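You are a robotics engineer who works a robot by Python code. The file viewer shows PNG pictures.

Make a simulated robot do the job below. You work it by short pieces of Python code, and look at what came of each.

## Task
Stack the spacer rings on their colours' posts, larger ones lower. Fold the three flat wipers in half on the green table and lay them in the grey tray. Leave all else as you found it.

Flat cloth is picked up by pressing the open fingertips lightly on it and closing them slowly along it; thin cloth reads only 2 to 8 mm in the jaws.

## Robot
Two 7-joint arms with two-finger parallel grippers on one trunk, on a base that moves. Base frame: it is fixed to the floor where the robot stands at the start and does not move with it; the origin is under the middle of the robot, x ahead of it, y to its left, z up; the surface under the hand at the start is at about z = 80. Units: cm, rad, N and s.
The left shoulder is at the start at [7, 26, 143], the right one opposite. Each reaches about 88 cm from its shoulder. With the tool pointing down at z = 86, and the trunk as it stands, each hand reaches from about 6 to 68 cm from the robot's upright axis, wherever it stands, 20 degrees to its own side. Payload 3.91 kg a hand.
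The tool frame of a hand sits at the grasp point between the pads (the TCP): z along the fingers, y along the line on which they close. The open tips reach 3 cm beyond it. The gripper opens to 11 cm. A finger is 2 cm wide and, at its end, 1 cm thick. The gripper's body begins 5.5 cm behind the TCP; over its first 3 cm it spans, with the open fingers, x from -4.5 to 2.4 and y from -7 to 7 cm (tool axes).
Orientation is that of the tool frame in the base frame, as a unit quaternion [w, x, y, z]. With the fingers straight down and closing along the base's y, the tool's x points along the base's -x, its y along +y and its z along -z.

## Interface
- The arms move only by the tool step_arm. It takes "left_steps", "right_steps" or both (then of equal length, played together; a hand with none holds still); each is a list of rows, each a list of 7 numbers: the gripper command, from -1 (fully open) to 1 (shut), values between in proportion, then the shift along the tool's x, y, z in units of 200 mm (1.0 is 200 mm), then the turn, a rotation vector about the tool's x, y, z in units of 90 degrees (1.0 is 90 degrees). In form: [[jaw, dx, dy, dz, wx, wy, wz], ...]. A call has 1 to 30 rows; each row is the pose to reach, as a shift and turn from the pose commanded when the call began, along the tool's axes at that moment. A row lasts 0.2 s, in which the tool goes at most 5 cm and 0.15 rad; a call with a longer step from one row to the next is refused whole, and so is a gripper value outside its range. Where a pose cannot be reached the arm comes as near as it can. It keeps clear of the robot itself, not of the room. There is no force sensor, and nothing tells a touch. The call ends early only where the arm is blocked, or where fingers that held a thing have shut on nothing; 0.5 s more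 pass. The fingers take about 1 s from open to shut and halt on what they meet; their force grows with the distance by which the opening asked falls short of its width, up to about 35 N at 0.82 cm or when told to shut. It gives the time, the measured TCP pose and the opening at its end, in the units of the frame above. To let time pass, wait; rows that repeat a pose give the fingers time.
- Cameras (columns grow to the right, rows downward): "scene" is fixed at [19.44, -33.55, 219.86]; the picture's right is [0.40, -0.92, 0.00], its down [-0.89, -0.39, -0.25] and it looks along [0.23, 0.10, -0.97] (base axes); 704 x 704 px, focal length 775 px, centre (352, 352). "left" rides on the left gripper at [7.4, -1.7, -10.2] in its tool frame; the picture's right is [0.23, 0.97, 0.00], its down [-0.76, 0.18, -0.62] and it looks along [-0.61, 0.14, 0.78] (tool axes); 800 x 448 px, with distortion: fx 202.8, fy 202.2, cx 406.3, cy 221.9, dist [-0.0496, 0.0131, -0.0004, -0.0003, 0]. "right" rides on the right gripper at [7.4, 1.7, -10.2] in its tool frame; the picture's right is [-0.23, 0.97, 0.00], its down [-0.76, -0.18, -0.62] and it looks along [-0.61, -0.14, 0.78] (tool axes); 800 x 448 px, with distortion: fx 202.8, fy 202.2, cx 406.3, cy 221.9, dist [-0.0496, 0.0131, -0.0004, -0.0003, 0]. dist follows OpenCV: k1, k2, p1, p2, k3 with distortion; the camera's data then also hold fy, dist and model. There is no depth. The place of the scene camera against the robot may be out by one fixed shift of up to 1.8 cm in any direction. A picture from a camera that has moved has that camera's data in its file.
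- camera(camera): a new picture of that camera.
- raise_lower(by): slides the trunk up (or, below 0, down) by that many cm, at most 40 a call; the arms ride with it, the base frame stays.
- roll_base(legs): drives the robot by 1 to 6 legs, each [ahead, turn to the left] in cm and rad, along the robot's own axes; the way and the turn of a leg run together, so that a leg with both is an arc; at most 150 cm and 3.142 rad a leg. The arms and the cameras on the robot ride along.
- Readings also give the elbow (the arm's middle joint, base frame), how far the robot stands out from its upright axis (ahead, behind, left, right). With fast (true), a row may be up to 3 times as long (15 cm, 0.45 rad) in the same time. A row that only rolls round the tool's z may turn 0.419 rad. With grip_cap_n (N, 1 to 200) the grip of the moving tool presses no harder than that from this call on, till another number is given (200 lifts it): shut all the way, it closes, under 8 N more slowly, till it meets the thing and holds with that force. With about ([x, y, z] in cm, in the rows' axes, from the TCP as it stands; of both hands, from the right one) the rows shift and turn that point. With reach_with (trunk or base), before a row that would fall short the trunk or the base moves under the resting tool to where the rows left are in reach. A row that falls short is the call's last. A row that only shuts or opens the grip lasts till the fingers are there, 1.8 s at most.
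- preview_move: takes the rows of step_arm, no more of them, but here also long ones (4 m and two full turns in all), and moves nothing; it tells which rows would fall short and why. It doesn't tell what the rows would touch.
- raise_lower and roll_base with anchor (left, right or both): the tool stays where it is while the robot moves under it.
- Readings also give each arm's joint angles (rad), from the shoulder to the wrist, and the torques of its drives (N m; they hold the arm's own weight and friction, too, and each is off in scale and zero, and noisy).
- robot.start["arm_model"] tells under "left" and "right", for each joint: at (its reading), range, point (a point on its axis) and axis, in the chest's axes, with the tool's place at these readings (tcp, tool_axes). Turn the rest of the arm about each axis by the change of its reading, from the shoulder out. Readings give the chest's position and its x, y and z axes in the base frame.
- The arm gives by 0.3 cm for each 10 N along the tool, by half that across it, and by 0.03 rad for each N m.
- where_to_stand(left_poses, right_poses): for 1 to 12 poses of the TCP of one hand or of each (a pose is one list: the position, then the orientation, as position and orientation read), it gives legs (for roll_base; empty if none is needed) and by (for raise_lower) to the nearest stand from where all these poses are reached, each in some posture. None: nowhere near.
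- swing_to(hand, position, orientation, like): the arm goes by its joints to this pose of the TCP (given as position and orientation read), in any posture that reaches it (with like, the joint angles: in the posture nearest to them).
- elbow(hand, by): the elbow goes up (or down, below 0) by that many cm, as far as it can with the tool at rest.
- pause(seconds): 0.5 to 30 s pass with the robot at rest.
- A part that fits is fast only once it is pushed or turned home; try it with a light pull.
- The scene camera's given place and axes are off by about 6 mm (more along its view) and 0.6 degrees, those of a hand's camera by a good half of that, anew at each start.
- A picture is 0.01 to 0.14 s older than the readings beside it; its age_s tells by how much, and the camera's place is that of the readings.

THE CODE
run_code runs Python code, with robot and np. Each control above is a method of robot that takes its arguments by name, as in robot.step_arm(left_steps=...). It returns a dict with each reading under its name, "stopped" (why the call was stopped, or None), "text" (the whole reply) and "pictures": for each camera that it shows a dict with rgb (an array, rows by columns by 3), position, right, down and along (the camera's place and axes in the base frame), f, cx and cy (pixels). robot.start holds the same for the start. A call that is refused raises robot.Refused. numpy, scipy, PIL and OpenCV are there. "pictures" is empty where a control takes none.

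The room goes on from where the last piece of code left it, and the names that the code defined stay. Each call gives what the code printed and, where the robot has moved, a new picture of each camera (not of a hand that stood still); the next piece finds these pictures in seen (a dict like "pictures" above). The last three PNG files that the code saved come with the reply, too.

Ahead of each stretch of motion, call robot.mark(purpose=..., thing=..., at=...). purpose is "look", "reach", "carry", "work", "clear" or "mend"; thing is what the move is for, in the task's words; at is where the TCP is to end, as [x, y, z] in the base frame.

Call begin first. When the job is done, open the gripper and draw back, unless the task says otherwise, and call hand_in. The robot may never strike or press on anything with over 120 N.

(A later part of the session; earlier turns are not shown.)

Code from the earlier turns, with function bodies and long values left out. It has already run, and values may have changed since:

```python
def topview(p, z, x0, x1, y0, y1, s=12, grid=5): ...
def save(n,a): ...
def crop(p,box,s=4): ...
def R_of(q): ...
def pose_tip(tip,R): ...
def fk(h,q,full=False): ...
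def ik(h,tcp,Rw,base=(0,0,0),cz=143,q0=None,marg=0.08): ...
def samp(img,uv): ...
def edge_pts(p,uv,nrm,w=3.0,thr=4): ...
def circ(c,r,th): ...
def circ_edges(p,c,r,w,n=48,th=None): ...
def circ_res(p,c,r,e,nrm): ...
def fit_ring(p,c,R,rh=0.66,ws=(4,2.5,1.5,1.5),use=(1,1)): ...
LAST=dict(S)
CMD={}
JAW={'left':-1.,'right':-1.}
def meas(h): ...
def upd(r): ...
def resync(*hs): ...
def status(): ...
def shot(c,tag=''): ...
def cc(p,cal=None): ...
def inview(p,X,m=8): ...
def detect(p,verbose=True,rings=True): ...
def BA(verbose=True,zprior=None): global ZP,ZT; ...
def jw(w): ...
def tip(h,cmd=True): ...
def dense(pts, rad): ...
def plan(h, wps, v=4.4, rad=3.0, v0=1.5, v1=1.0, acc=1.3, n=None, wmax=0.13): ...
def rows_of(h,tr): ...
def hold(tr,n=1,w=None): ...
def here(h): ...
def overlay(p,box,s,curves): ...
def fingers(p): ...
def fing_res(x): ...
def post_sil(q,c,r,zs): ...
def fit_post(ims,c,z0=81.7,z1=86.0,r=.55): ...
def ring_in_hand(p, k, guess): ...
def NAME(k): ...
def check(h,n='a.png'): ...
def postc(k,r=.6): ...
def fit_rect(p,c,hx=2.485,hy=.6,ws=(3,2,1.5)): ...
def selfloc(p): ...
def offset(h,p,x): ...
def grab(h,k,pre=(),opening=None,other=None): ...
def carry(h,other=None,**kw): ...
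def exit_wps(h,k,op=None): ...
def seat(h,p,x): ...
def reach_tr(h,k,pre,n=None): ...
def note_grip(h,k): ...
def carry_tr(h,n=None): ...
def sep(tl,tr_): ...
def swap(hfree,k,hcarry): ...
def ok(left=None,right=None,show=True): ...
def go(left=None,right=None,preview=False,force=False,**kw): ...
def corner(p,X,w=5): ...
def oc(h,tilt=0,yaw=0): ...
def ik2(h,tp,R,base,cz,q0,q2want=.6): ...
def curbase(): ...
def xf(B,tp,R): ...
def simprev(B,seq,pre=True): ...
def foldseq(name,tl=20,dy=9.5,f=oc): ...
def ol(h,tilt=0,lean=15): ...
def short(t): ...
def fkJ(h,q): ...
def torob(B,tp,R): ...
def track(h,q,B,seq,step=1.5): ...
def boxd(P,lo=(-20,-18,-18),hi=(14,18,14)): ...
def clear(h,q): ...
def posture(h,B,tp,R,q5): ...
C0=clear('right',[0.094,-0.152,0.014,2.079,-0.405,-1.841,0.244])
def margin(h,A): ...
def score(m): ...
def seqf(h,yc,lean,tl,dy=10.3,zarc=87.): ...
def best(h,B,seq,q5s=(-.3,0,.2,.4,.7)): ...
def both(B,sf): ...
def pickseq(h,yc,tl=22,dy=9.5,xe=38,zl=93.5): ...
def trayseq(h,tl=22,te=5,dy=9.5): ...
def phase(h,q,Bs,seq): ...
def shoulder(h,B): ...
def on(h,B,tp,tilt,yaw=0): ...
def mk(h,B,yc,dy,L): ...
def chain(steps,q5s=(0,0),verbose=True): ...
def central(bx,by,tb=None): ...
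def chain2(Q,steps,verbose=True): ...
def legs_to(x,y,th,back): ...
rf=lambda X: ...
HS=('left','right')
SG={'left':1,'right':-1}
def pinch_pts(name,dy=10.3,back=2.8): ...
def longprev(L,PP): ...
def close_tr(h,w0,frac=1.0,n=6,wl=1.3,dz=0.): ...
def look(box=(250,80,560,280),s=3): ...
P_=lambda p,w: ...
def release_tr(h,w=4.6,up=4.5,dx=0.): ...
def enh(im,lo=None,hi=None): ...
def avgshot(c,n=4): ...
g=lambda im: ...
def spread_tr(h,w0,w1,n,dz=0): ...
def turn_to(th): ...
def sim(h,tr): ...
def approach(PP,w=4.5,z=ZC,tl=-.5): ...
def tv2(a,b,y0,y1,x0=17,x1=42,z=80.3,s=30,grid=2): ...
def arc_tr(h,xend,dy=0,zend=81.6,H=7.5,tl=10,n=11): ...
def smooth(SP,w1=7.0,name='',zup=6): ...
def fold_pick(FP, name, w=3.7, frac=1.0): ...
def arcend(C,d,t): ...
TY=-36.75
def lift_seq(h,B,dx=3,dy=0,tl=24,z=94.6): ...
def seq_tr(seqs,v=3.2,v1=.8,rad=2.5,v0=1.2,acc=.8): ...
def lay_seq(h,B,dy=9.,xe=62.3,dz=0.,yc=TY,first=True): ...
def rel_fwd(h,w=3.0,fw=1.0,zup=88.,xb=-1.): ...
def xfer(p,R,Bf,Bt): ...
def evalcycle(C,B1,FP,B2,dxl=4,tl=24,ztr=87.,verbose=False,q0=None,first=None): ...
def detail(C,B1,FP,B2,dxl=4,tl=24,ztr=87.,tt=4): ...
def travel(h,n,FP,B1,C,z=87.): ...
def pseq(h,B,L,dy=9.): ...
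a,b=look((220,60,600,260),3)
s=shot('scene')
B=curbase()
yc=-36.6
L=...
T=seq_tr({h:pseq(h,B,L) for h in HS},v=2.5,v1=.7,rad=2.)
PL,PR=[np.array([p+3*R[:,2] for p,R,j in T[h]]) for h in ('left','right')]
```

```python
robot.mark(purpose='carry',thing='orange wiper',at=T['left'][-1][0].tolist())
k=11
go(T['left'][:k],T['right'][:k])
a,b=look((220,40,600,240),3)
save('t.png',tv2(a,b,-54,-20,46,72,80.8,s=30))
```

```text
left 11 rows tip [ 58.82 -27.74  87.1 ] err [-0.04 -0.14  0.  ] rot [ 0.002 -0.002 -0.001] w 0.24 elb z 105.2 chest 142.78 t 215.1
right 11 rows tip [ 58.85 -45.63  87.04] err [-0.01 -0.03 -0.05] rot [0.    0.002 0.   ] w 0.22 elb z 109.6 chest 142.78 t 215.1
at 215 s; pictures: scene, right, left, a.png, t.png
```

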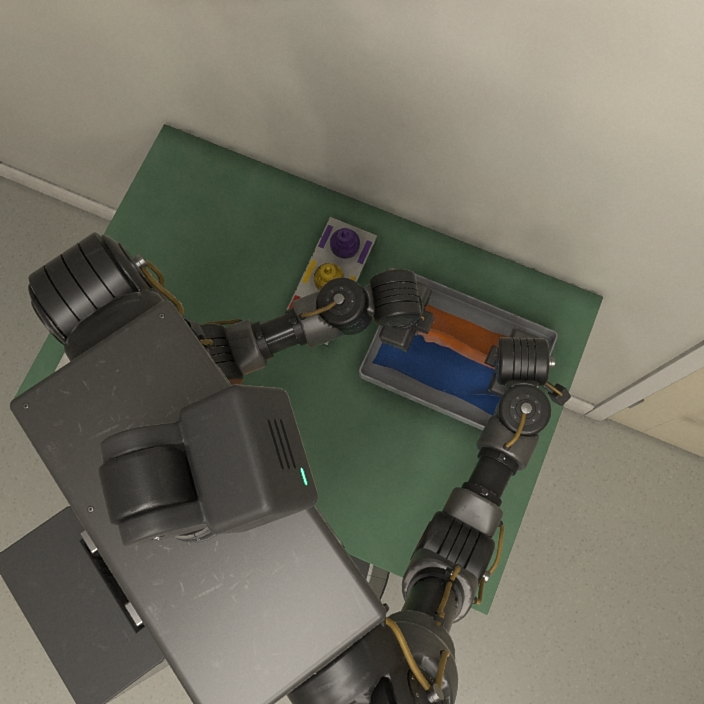

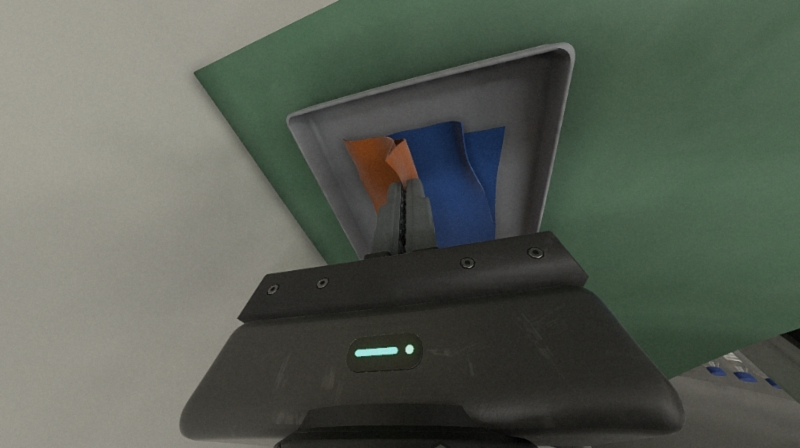

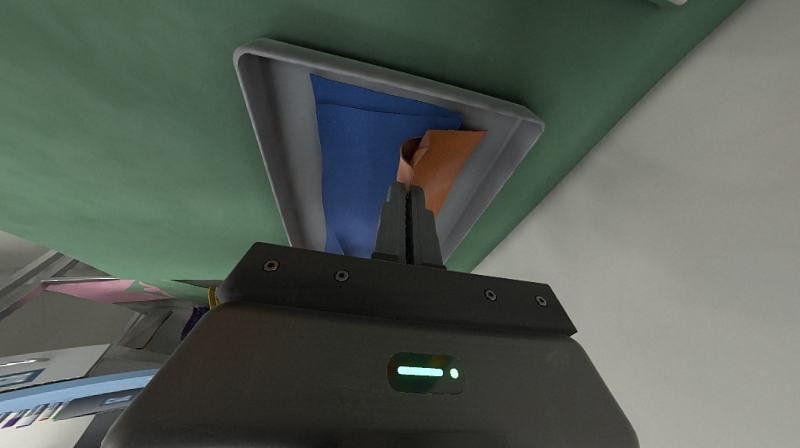

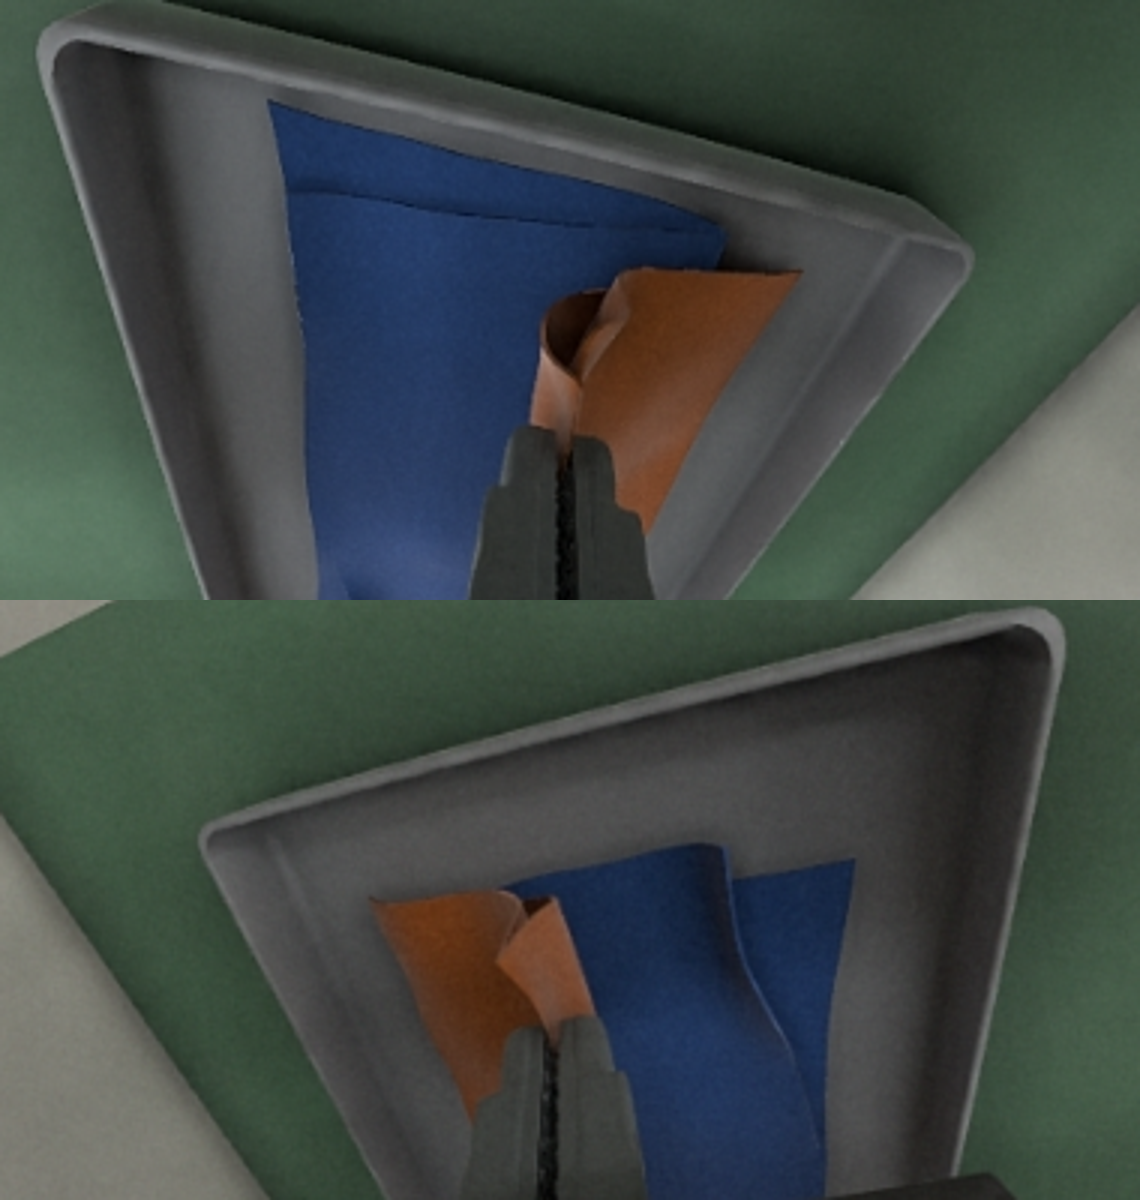

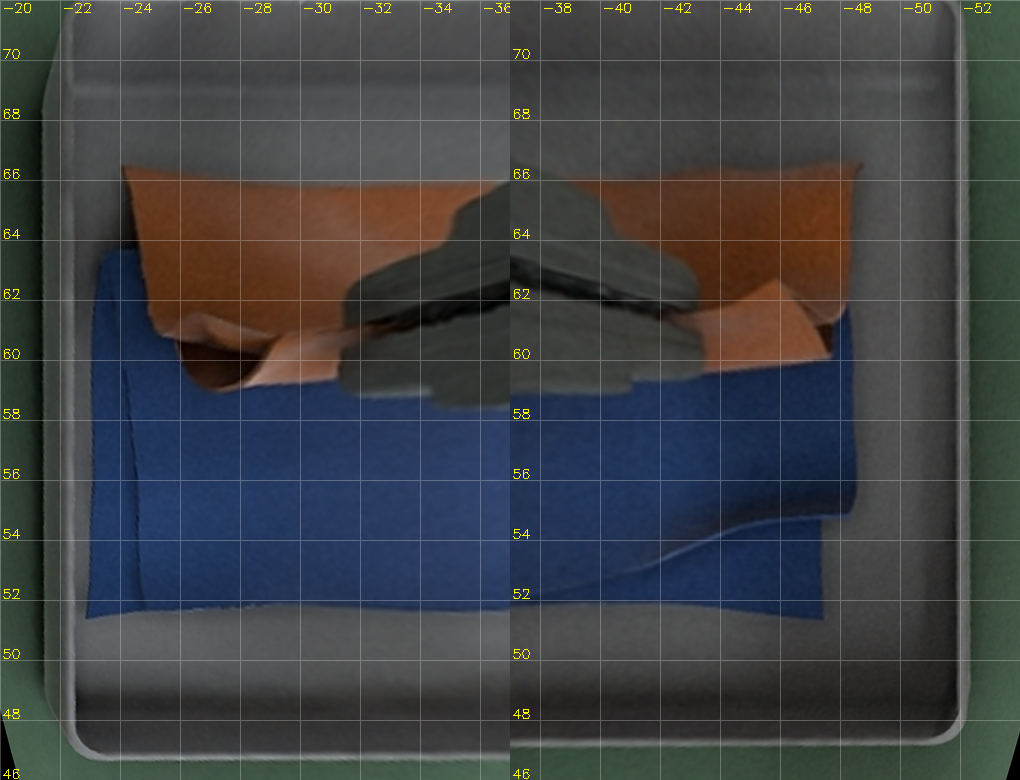

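```python
L=((58,85,11,yc),(57.2,82.9,8,yc),(56.3,81.85,6,yc),(55.2,81.4,5,yc),(54.2,81.3,5,yc))
T=seq_tr({h:pseq(h,B,L) for h in HS},v=1.8,v1=.6,rad=1.)
for h in HS: print(sim(h,T[h]))
print(np.round([p+3*R[:,2] for p,R,j in T['right']],1))
robot.mark(purpose='carry',thing='orange wiper',at=T['left'][-1][0].tolist())
go(T['left'],T['right'])
a,b=look((220,60,600,260),3)
save('t.png',tv2(a,b,-54,-20,46,72,80.8,s=30))
```

```text
(array([2.08, 0.29, 0.  , 0.05]), array([ 0.05, -0.01, -0.36,  1.56, -0.22, -1.52, -0.47,  0.  ]))
(array([0.25, 0.18, 0.  , 0.06]), array([ 0.38, -0.1 , -0.45,  1.11, -0.44, -1.39, -1.2 ,  0.  ]))
[[ 58.4 -45.6  85.9]
 [ 57.8 -45.6  84.5]
 [ 57.2 -45.6  83.1]
 [ 56.2 -45.6  81.9]
 [ 55.  -45.6  81.4]
 [ 54.2 -45.6  81.3]]
left 6 rows tip [ 54.26 -27.81  81.4 ] err [ 0.06 -0.21  0.1 ] rot [ 0.001 -0.006 -0.001] w 0.25 elb z 105.1 chest 142.77 t 217.0
right 6 rows tip [ 54.26 -45.64  81.3 ] err [ 0.06 -0.04  0.  ] rot [-0.003 -0.001  0.001] w 0.22 elb z 109.0 chest 142.77 t 217.0
at 217 s; pictures: scene, right, left, a.png, t.png
```

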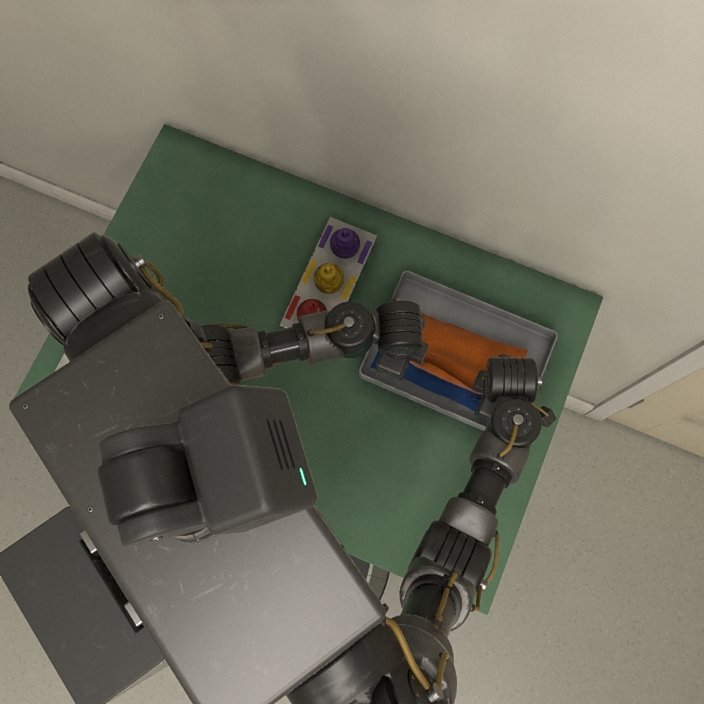

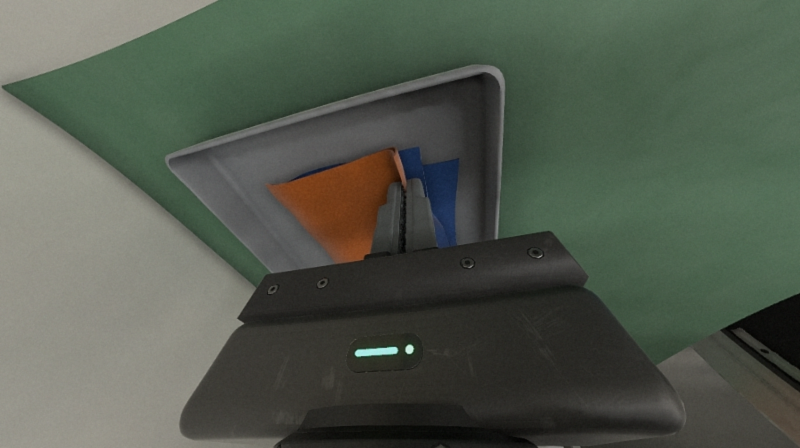

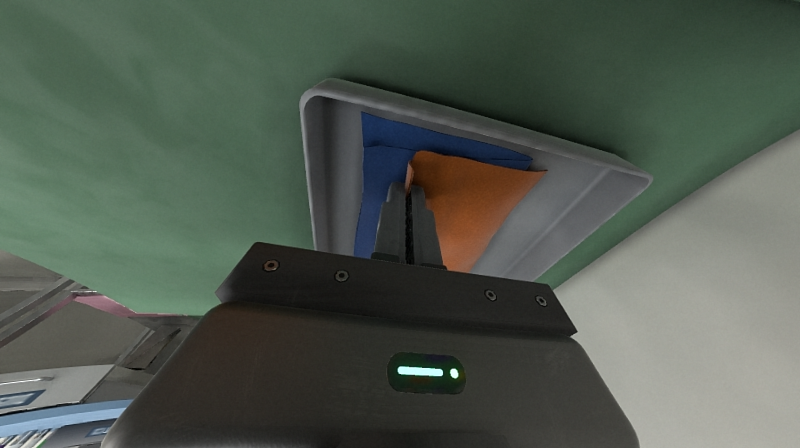

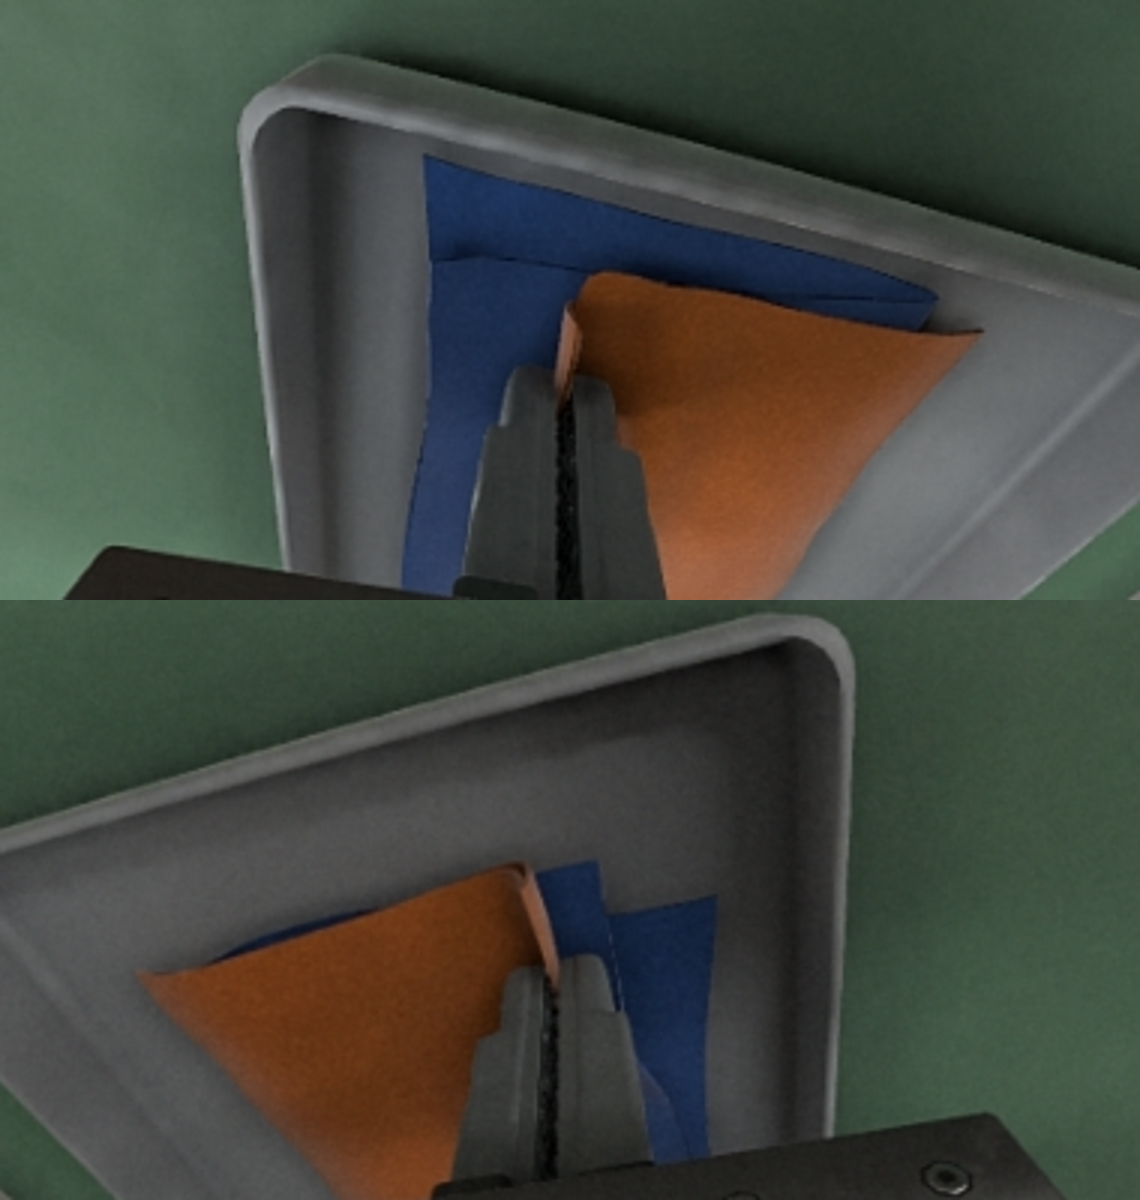

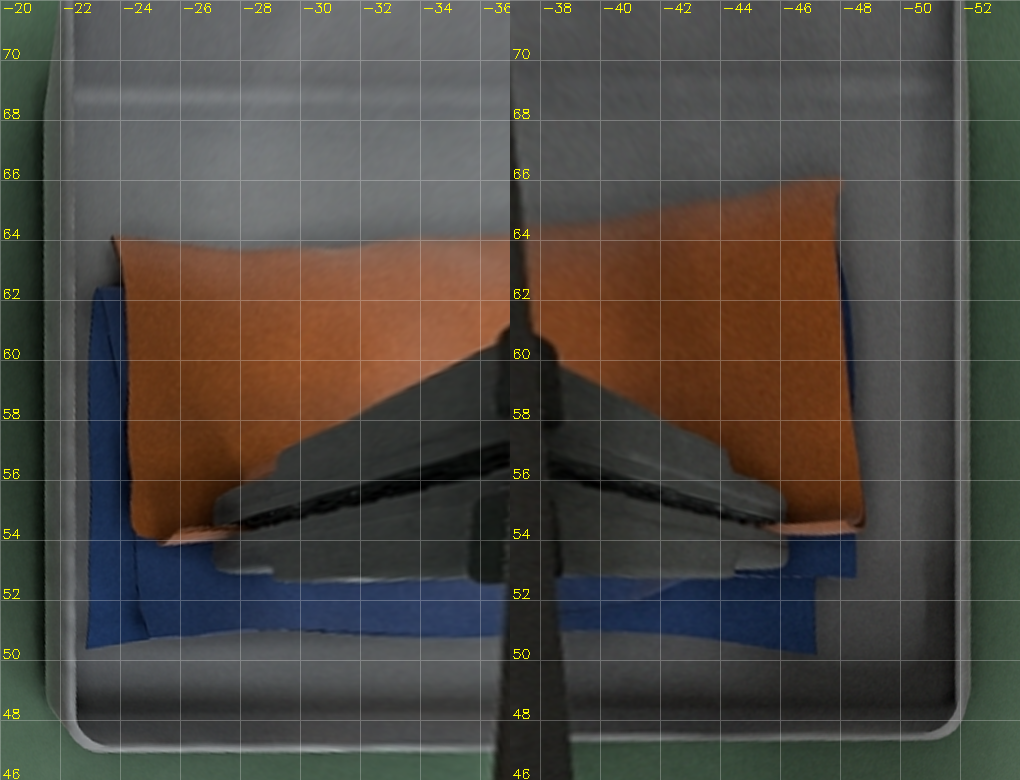

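```python
def bright(im,g=1.8): return np.clip(255*(im/255.)**(1/g)*1.05,0,255).astype(np.uint8)
save('a.png',np.vstack([bright(crop(a,(390,130,570,230),7)),bright(crop(b,(250,130,430,230),7))]))
s=shot('scene'); save('s.png',bright(crop(s,(390,295,550,415),7),1.5))
```

```text
at 217 s; pictures: a.png, s.png
```

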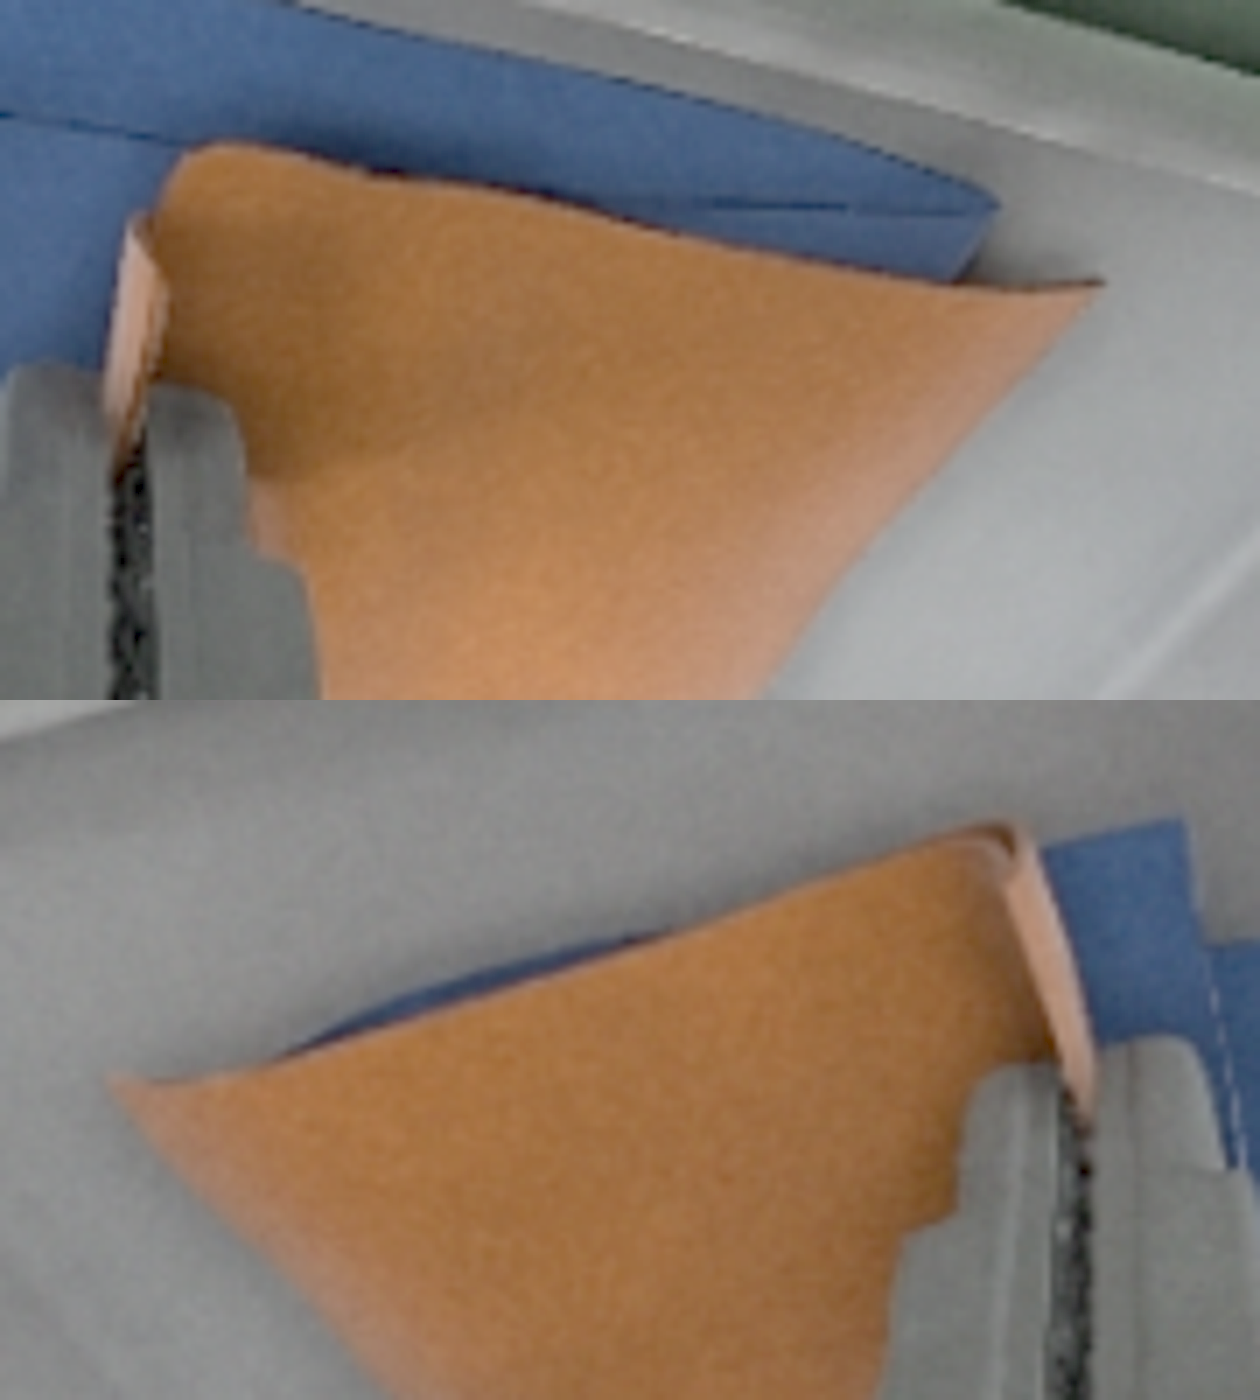

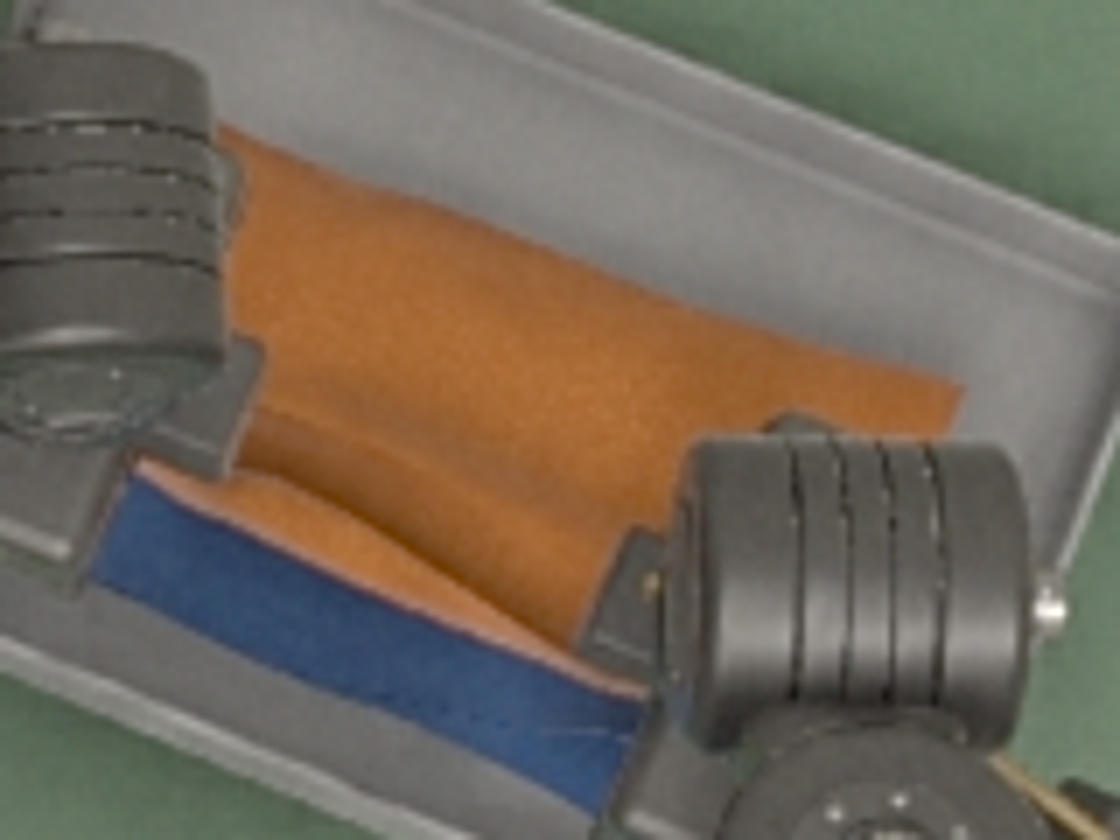

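```python
def rel_dir(h,sg=-1,w=2.2,fw=1.4,zup=88.,xe=0.):
    a=tip(h); R=CMD[h][1]
    P_=lambda d,w,R=R:(a+np.array(d,float)*[sg,1,1]-3*R[:,2],R,jw(w))
    t=[P_([w/2*s,0,.1*s],max(w*s,1.3)) for s in (.55,1)]
    t+=[P_([w/2+fw*.4,0,.2],w),P_([w/2+fw*.8,0,.35],w),P_([w/2+fw,0,.9],w),P_([w/2+fw,0,2.6],w)]
    up=zup-a[2]
    t+=[P_([w/2+fw+xe*.4,0,(2.6+up)/2+.3],w),P_([w/2+fw+xe,0,up],w)]
    return t
T={h:rel_dir(h) for h in HS}
for h in HS: print(sim(h,T[h]))
robot.mark(purpose='clear',thing='orange wiper',at=T['left'][-1][0].tolist())
go(T['left'],T['right'])
a,b=look((220,40,600,260),3)
save('t.png',tv2(a,b,-54,-20,46,72,81,s=30))
```

```text
(array([1.79, 0.16, 0.  , 0.08]), array([-0.  , -0.04, -0.38,  1.81, -0.21, -1.75, -0.46,  0.  ]))
(array([-0.22,  0.15,  0.  ,  0.09]), array([ 0.26, -0.15, -0.28,  1.45, -0.56, -1.67, -1.23,  0.  ]))
left 8 rows tip [ 51.72 -27.75  88.  ] err [ 0.02 -0.15  0.  ] rot [-0.004  0.001 -0.002] w 2.25 elb z 105.0 chest 142.79 t 219.5
right 8 rows tip [ 51.75 -45.67  87.94] err [ 0.05 -0.07 -0.06] rot [-0.001  0.001  0.001] w 2.23 elb z 107.4 chest 142.79 t 219.5
at 219 s; pictures: scene, right, left, a.png, t.png
```

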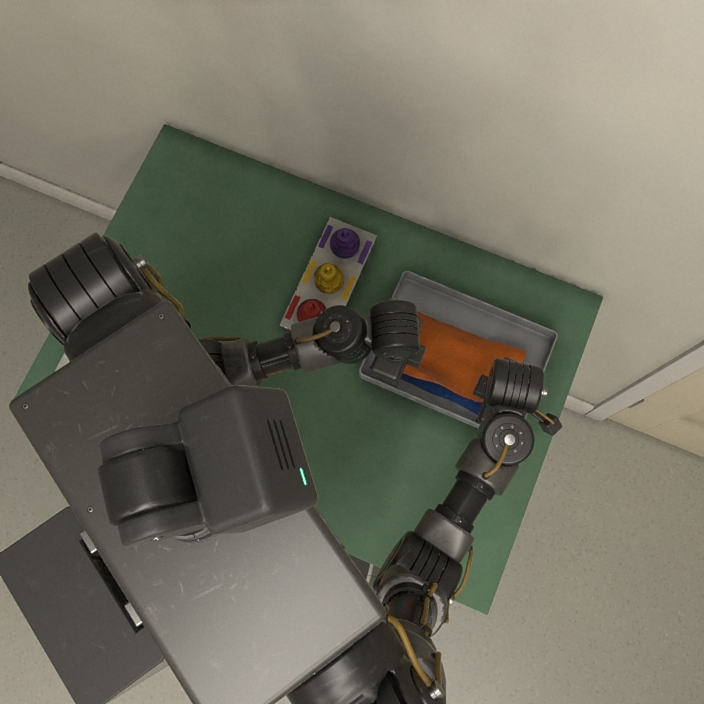

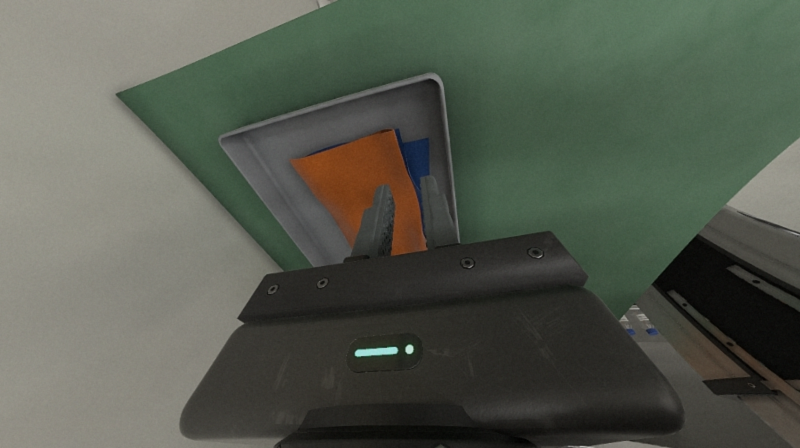

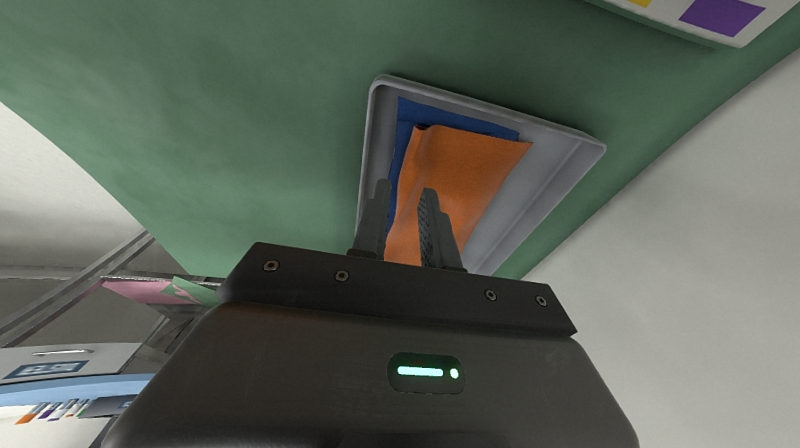

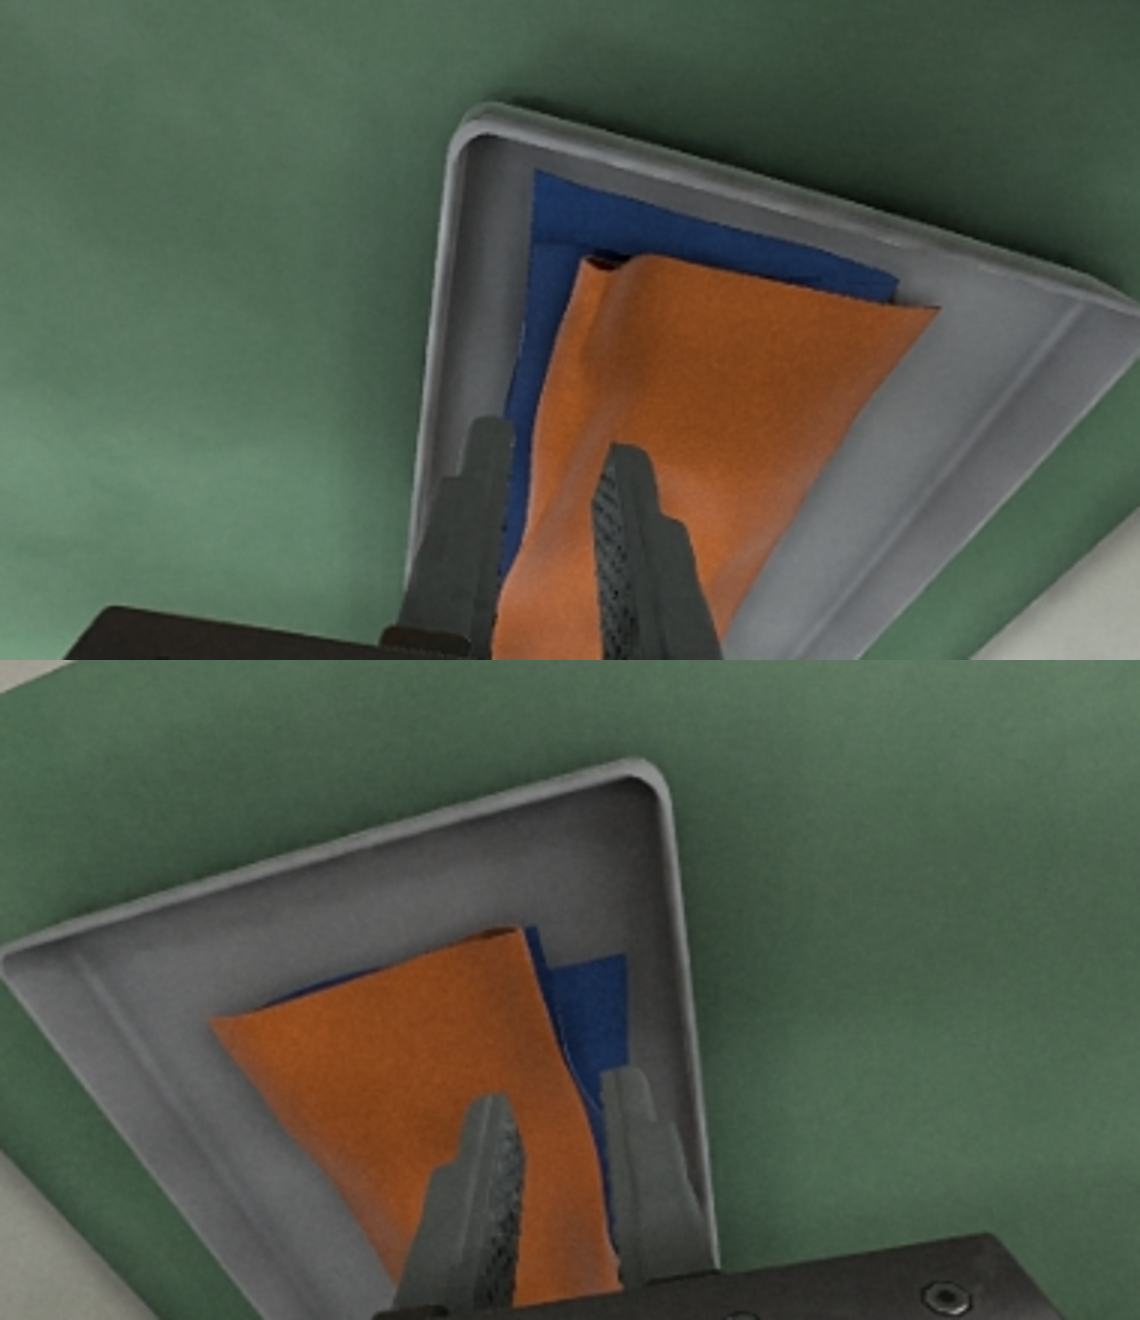

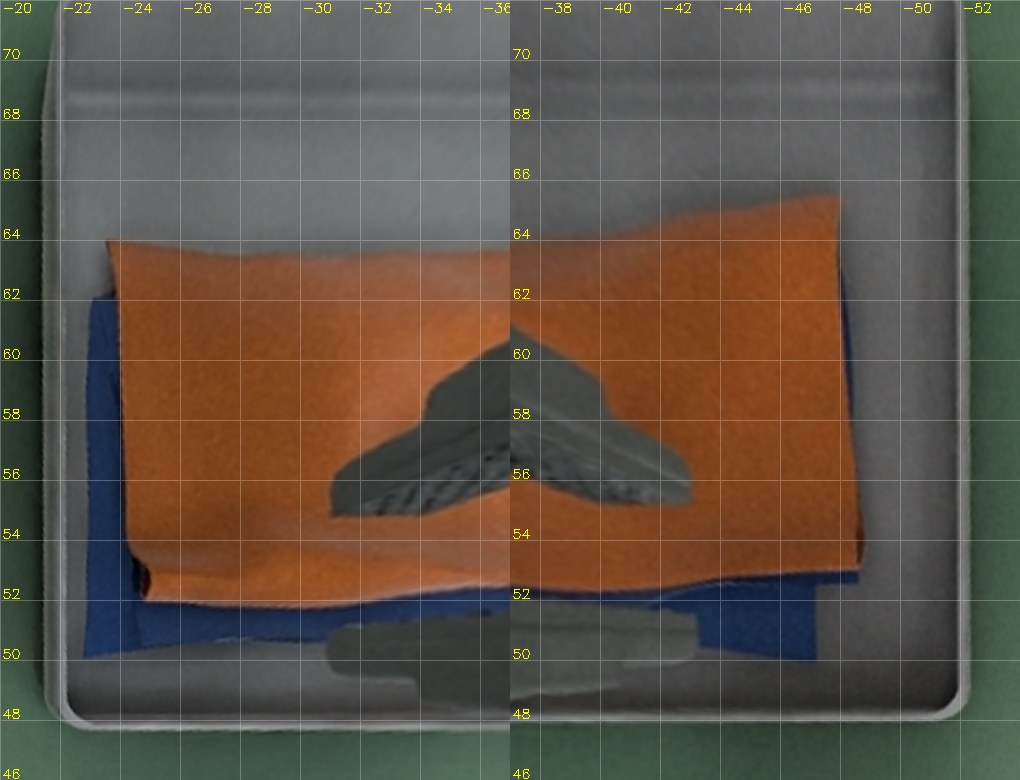

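```python
C=curbase()
FPg={'left':(32.3,27.2),'right':(32.8,9.2)}
def carry_pose(h,B,xr=33.,yo=1.,z=94.8,tl=24,yaw=0.):
    c,s_=np.cos(yaw),np.sin(yaw)
    rel=np.array([xr-SG[h]*9*s_,yo+SG[h]*9*c]); th=B[2]
    p=np.r_[B[0]+rel[0]*np.cos(th)-rel[1]*np.sin(th),B[1]+rel[0]*np.sin(th)+rel[1]*np.cos(th),z]
    return p,on(h,B,p,tl,np.degrees(th+yaw))
def evalg(C,B1,FP,verbose=False,xr=33.,yo=1.,yaw=0.):
    res={}
    for h in HS:
        q=np.array(LAST[h+'_joint angles'])
        pp=np.array([FP[h][0]+.7-1.85,FP[h][1]])
        s0=[xfer(np.r_[pp,90.5],on(h,B1,pp,10),B1,C)]
        o,A0=track(h,q,C,s0,2.5); O=[o]
        a=np.r_[pp-[1.6,0],80]
        s1=[(np.r_[pp,83.3],oc(h,-4)),(np.r_[pp,80],oc(h,-4)),(a,oc(h,-4))]
        o,A1=track(h,o[-1,:7],B1,s1,2.5); O.append(o)
        s1=[(p,on(h,B1,p,t)) for p,t in((a+[-.5,0,4],5),(a+[-1.5,0,9.5],16),(a+[-2,-1,14],22))]+[carry_pose(h,B1,xr,yo,yaw=yaw)]
        o,A2=track(h,o[-1,:7],B1,s1,2.5); O.append(o)
        y=TY+SG[h]*9
        s2=[((47,y,95),on(h,C,(47,y),22))]+lay_seq(h,C,xe=64,dz=1.5,first=False)
        o,A3=track(h,o[-1,:7],C,s2,2.5); O.append(o)
        res[h]=[np.round(margin(h,A),2) for A in (A0,A1,A2,A3)]
        if verbose:
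            print(h,'travel',np.round(s0[0][0],1),'carry',np.round(s1[-1][0],1),np.round(xfer(*s1[-1],B1,C)[0],1))
            for q in np.vstack(O): print('   ',np.round(q,2),round(clear(h,q[:7])-C0,1))
    return res
for d,t in ((-6,1.2),(-6,1.35),(-6,1.05),(-10,1.2),(-10,1.05),(-10,1.35),(-3,1.2),(-3,1.35)):
    B1=arcend(C,d,t); r=evalg(C,B1,FPg)
    col=max(P[0]-6*np.cos(P[2])+11.5*abs(np.sin(P[2])) for P in [arcend(C,d*s,t*s) for s in np.linspace(0,1,11)])
    print(d,t,np.round(B1[:3],2),'col',round(col,1))
    for h in HS: print('   ',h,*r[h])
```

```text
-6 1.2 [  6.95 -16.87   0.67] col 13.2
    left [0.36 0.16 0.   0.06] [0.86 0.17 0.   0.11] [-2.27 -0.05  0.    0.11] [-1.45 -0.04  0.    0.09]
    right [-0.71  0.15  0.    0.07] [-2.3   0.09  0.    0.1 ] [-1.53 -0.03  0.    0.11] [-1.37 -0.01  0.    0.18]
-6 1.35 [  7.09 -17.28   0.82] col 13.2
    left [-0.11  0.15  0.    0.05] [0.26 0.18 0.   0.12] [-1.71 -0.05  0.    0.1 ] [-1.15 -0.04  0.    0.08]
    right [-0.52  0.16  0.    0.07] [-0.81  0.16  0.    0.09] [-0.03 -0.03  0.    0.1 ] [-1.34 -0.01  0.    0.18]
-6 1.05 [  6.85 -16.45   0.52] col 13.2
    left [0.7  0.15 0.   0.09] [1.15 0.16 0.   0.1 ] [-3.   -0.05  0.    0.14] [-1.98 -0.04  0.    0.1 ]
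    right [-1.32  0.14  0.    0.07] [-3.92  0.02  0.    0.1 ] [-3.11 -0.03  0.    0.14] [-1.4  -0.01  0.    0.18]
-10 1.2 [  3.2  -17.15   0.67] col 13.2
    left [0.49 0.16 0.   0.05] [0.9  0.2  0.   0.12] [-1.95 -0.05  0.    0.11] [-1.24 -0.04  0.    0.08]
    right [-0.67  0.16  0.    0.06] [-2.27  0.09  0.    0.1 ] [-1.5  -0.03  0.    0.1 ] [-1.28 -0.01  0.    0.18]
-10 1.05 [  3.03 -16.44   0.52] col 13.2
    left [0.89 0.15 0.   0.07] [1.34 0.17 0.   0.11] [-2.5  -0.05  0.    0.14] [-1.57 -0.04  0.    0.09]
    right [-1.32  0.14  0.    0.07] [-3.87  0.02  0.    0.11] [-3.33 -0.03  0.    0.12] [-1.32 -0.01  0.    0.18]
-10 1.35 [  3.43 -17.83   0.82] col 13.2
    left [-0.1   0.16  0.    0.05] [0.22 0.18 0.   0.14] [-1.49 -0.05  0.    0.11] [-1.05 -0.04  0.    0.08]
    right [-0.5   0.16  0.    0.06] [-0.82  0.15  0.    0.09] [-0.06 -0.03  0.    0.1 ] [-1.25 -0.01  0.    0.18]
-3 1.2 [  9.76 -16.66   0.67] col 13.2
    left [0.24 0.15 0.   0.07] [0.82 0.16 0.   0.1 ] [-2.62 -0.05  0.    0.11] [-1.69 -0.04  0.    0.09]
    right [-0.73  0.15  0.    0.07] [-2.36  0.09  0.    0.09] [-1.6  -0.03  0.    0.13] [-1.43 -0.01  0.    0.18]
-3 1.35 [  9.83 -16.86   0.82] col 14.2
    left [-0.13  0.15  0.    0.06] [0.33 0.17 0.   0.11] [-1.95 -0.05  0.    0.1 ] [-1.28 -0.04  0.    0.08]
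    right [-0.55  0.16  0.    0.07] [-0.83  0.16  0.    0.09] [-0.06 -0.03  0.    0.1 ] [-1.41 -0.01  0.    0.18]
at 219 s; pictures: none, as the robot has not moved
```

```python
for x,y,th in ((5.75,-12,.68),(5.75,-12,.8),(3,-14,.8),(3,-14,.9),(3.4,-17.8,.9),(3.5,-18,1.0),(1,-10,.7),(1,-10,.8)):
    B1=(x,y,th,C[3]); r=evalg(C,B1,FPg)
    print(np.round(B1[:3],2))
    for h in HS: print('   ',h,*r[h])
evalg(C,(3.4,-17.8,.9,C[3]),FPg,True);
```

```text
[  5.75 -12.     0.68]
    left [-0.05  0.15  0.    0.06] [0.29 0.16 0.   0.09] [-1.44 -0.05  0.    0.1 ] [-0.79 -0.04  0.    0.08]
    right [-0.51  0.16  0.    0.08] [-0.16  0.19  0.    0.09] [ 0.65 -0.03  0.    0.1 ] [-1.31 -0.01  0.    0.18]
[  5.75 -12.     0.8 ]
    left [-0.54  0.14  0.    0.05] [-0.29  0.15  0.    0.09] [-0.99 -0.05  0.    0.1 ] [-0.56 -0.04  0.    0.08]
    right [-0.47  0.16  0.    0.07] [0.91 0.18 0.   0.08] [ 1.66 -0.03  0.    0.09] [-1.31 -0.01  0.    0.18]
[  3.  -14.    0.8]
    left [-0.49  0.14  0.    0.05] [-0.28  0.16  0.    0.1 ] [-1.03 -0.05  0.    0.1 ] [-0.64 -0.04  0.    0.08]
    right [-0.48  0.16  0.    0.07] [0.27 0.19 0.   0.09] [ 1.08 -0.03  0.    0.09] [-1.23 -0.01  0.    0.18]
[  3.  -14.    0.9]
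    left [-1.04  0.12  0.    0.04] [-0.96  0.13  0.    0.12] [-0.68 -0.05  0.    0.11] [-0.51 -0.04  0.    0.08]
    right [-0.44  0.16  0.    0.07] [1.08 0.18 0.   0.09] [ 1.82 -0.03  0.    0.09] [-1.23 -0.01  0.    0.18]
[  3.4 -17.8   0.9]
    left [-0.49  0.15  0.    0.04] [-0.08  0.16  0.    0.15] [-1.21 -0.05  0.    0.12] [-0.95 -0.04  0.    0.08]
    right [-0.47  0.16  0.    0.06] [-0.04  0.19  0.    0.09] [ 0.74 -0.03  0.    0.09] [-1.23 -0.01  0.    0.18]
[  3.5 -18.    1. ]
    left [-0.98  0.12  0.    0.04] [-0.4   0.06  0.    0.18] [-1.18 -0.05  0.    0.14] [-1.09 -0.04  0.    0.08]
    right [-0.44  0.16  0.    0.06] [0.76 0.18 0.   0.09] [ 1.52 -0.03  0.    0.09] [-1.22 -0.01  0.    0.18]
[  1.  -10.    0.7]
    left [-0.42  0.14  0.    0.05] [-0.23  0.16  0.    0.1 ] [-0.71 -0.05  0.    0.1 ] [-0.31 -0.04  0.    0.08]
    right [-0.46  0.16  0.    0.07] [0.65 0.18 0.   0.09] [ 1.18 -0.03  0.    0.09] [-1.17 -0.01  0.    0.18]
[  1.  -10.    0.8]
    left [-1.03  0.13  0.    0.04] [-0.91  0.14  0.    0.11] [-0.39 -0.05  0.    0.11] [-0.18 -0.04  0.    0.08]
    right [-0.43  0.16  0.    0.07] [1.36 0.18 0.   0.09] [ 2.11 -0.03  0.    0.09] [-1.17 -0.01  0.    0.18]
left travel [ 61.1 -37.4  90.5] carry [16.1 14.3 94.8] [ 46.1 -24.4  94.8]
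    [ 0.34 -0.15 -0.2   1.42 -0.76 -1.63 -1.48  0.  ] -0.4
    [ 0.52 -0.14 -0.37  0.92 -0.63 -1.51 -1.46  0.  ] 0.5
    [ 0.57 -0.13 -0.46  0.76 -0.55 -1.36 -1.48  0.  ] 0.8
    [ 0.52 -0.1  -0.43  0.85 -0.59 -1.4  -1.47  0.  ] 1.0
    [ 0.37 -0.07 -0.32  1.22 -0.72 -1.48 -1.43  0.  ] 1.1
    [ 0.23 -0.06 -0.23  1.57 -0.81 -1.52 -1.42  0.  ] 1.3
    [ 0.15 -0.13 -0.13  1.78 -0.87 -1.58 -1.47  0.  ] 0.2
    [-0.36 -0.19 -0.09  2.27 -0.67 -1.56 -0.92  0.  ] -1.1
    [-0.24 -0.16 -0.2   2.18 -0.63 -1.64 -0.29  0.  ] -0.5
    [-0.12  0.01 -0.32  1.94 -0.65 -1.52 -0.07  0.  ] 2.5
    [ 0.02  0.02 -0.28  1.72 -0.65 -1.49 -0.11  0.  ] 2.8
    [ 0.16  0.01 -0.19  1.52 -0.67 -1.48 -0.19  0.  ] 2.7
    [ 0.24  0.02 -0.18  1.38 -0.66 -1.45 -0.21  0.  ] 2.9
right travel [ 43.4 -40.5  90.5] carry [30.2  3.1 94.8] [ 37.1 -39.9  94.8]
    [ 0.04  0.02 -0.66  1.88  0.18 -1.73 -0.19  0.  ] 2.3
    [ 0.07 -0.1  -0.51  1.56  0.17 -1.68 -0.32  0.  ] 0.3
    [ 0.06 -0.11 -0.49  1.45  0.16 -1.57 -0.34  0.  ] 0.0
    [ 0.05 -0.11 -0.53  1.45  0.18 -1.57 -0.31  0.  ] -0.0
    [ 0.04 -0.02 -0.7   1.65  0.23 -1.61 -0.2   0.  ] 1.6
    [-0.02  0.05 -0.75  1.91  0.25 -1.58 -0.17  0.  ] 2.8
    [-0.04  0.12 -0.8   2.09  0.26 -1.6  -0.11  0.  ] 3.9
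    [-0.2   0.18 -0.64  2.24  0.08 -1.56 -0.98  0.  ] 5.1
    [ 0.02 -0.01 -0.44  1.99 -0.01 -1.63 -1.64  0.  ] 2.0
    [ 0.08 -0.04 -0.45  1.71 -0.01 -1.5  -1.64  0.  ] 1.6
    [ 0.25 -0.12 -0.44  1.36 -0.   -1.42 -1.63  0.  ] -0.3
    [ 0.48 -0.23 -0.41  0.96 -0.   -1.31 -1.63  0.  ] -1.2
    [ 0.63 -0.29 -0.38  0.64 -0.   -1.18 -1.62  0.  ] -0.8
at 219 s; pictures: none, as the robot has not moved
```

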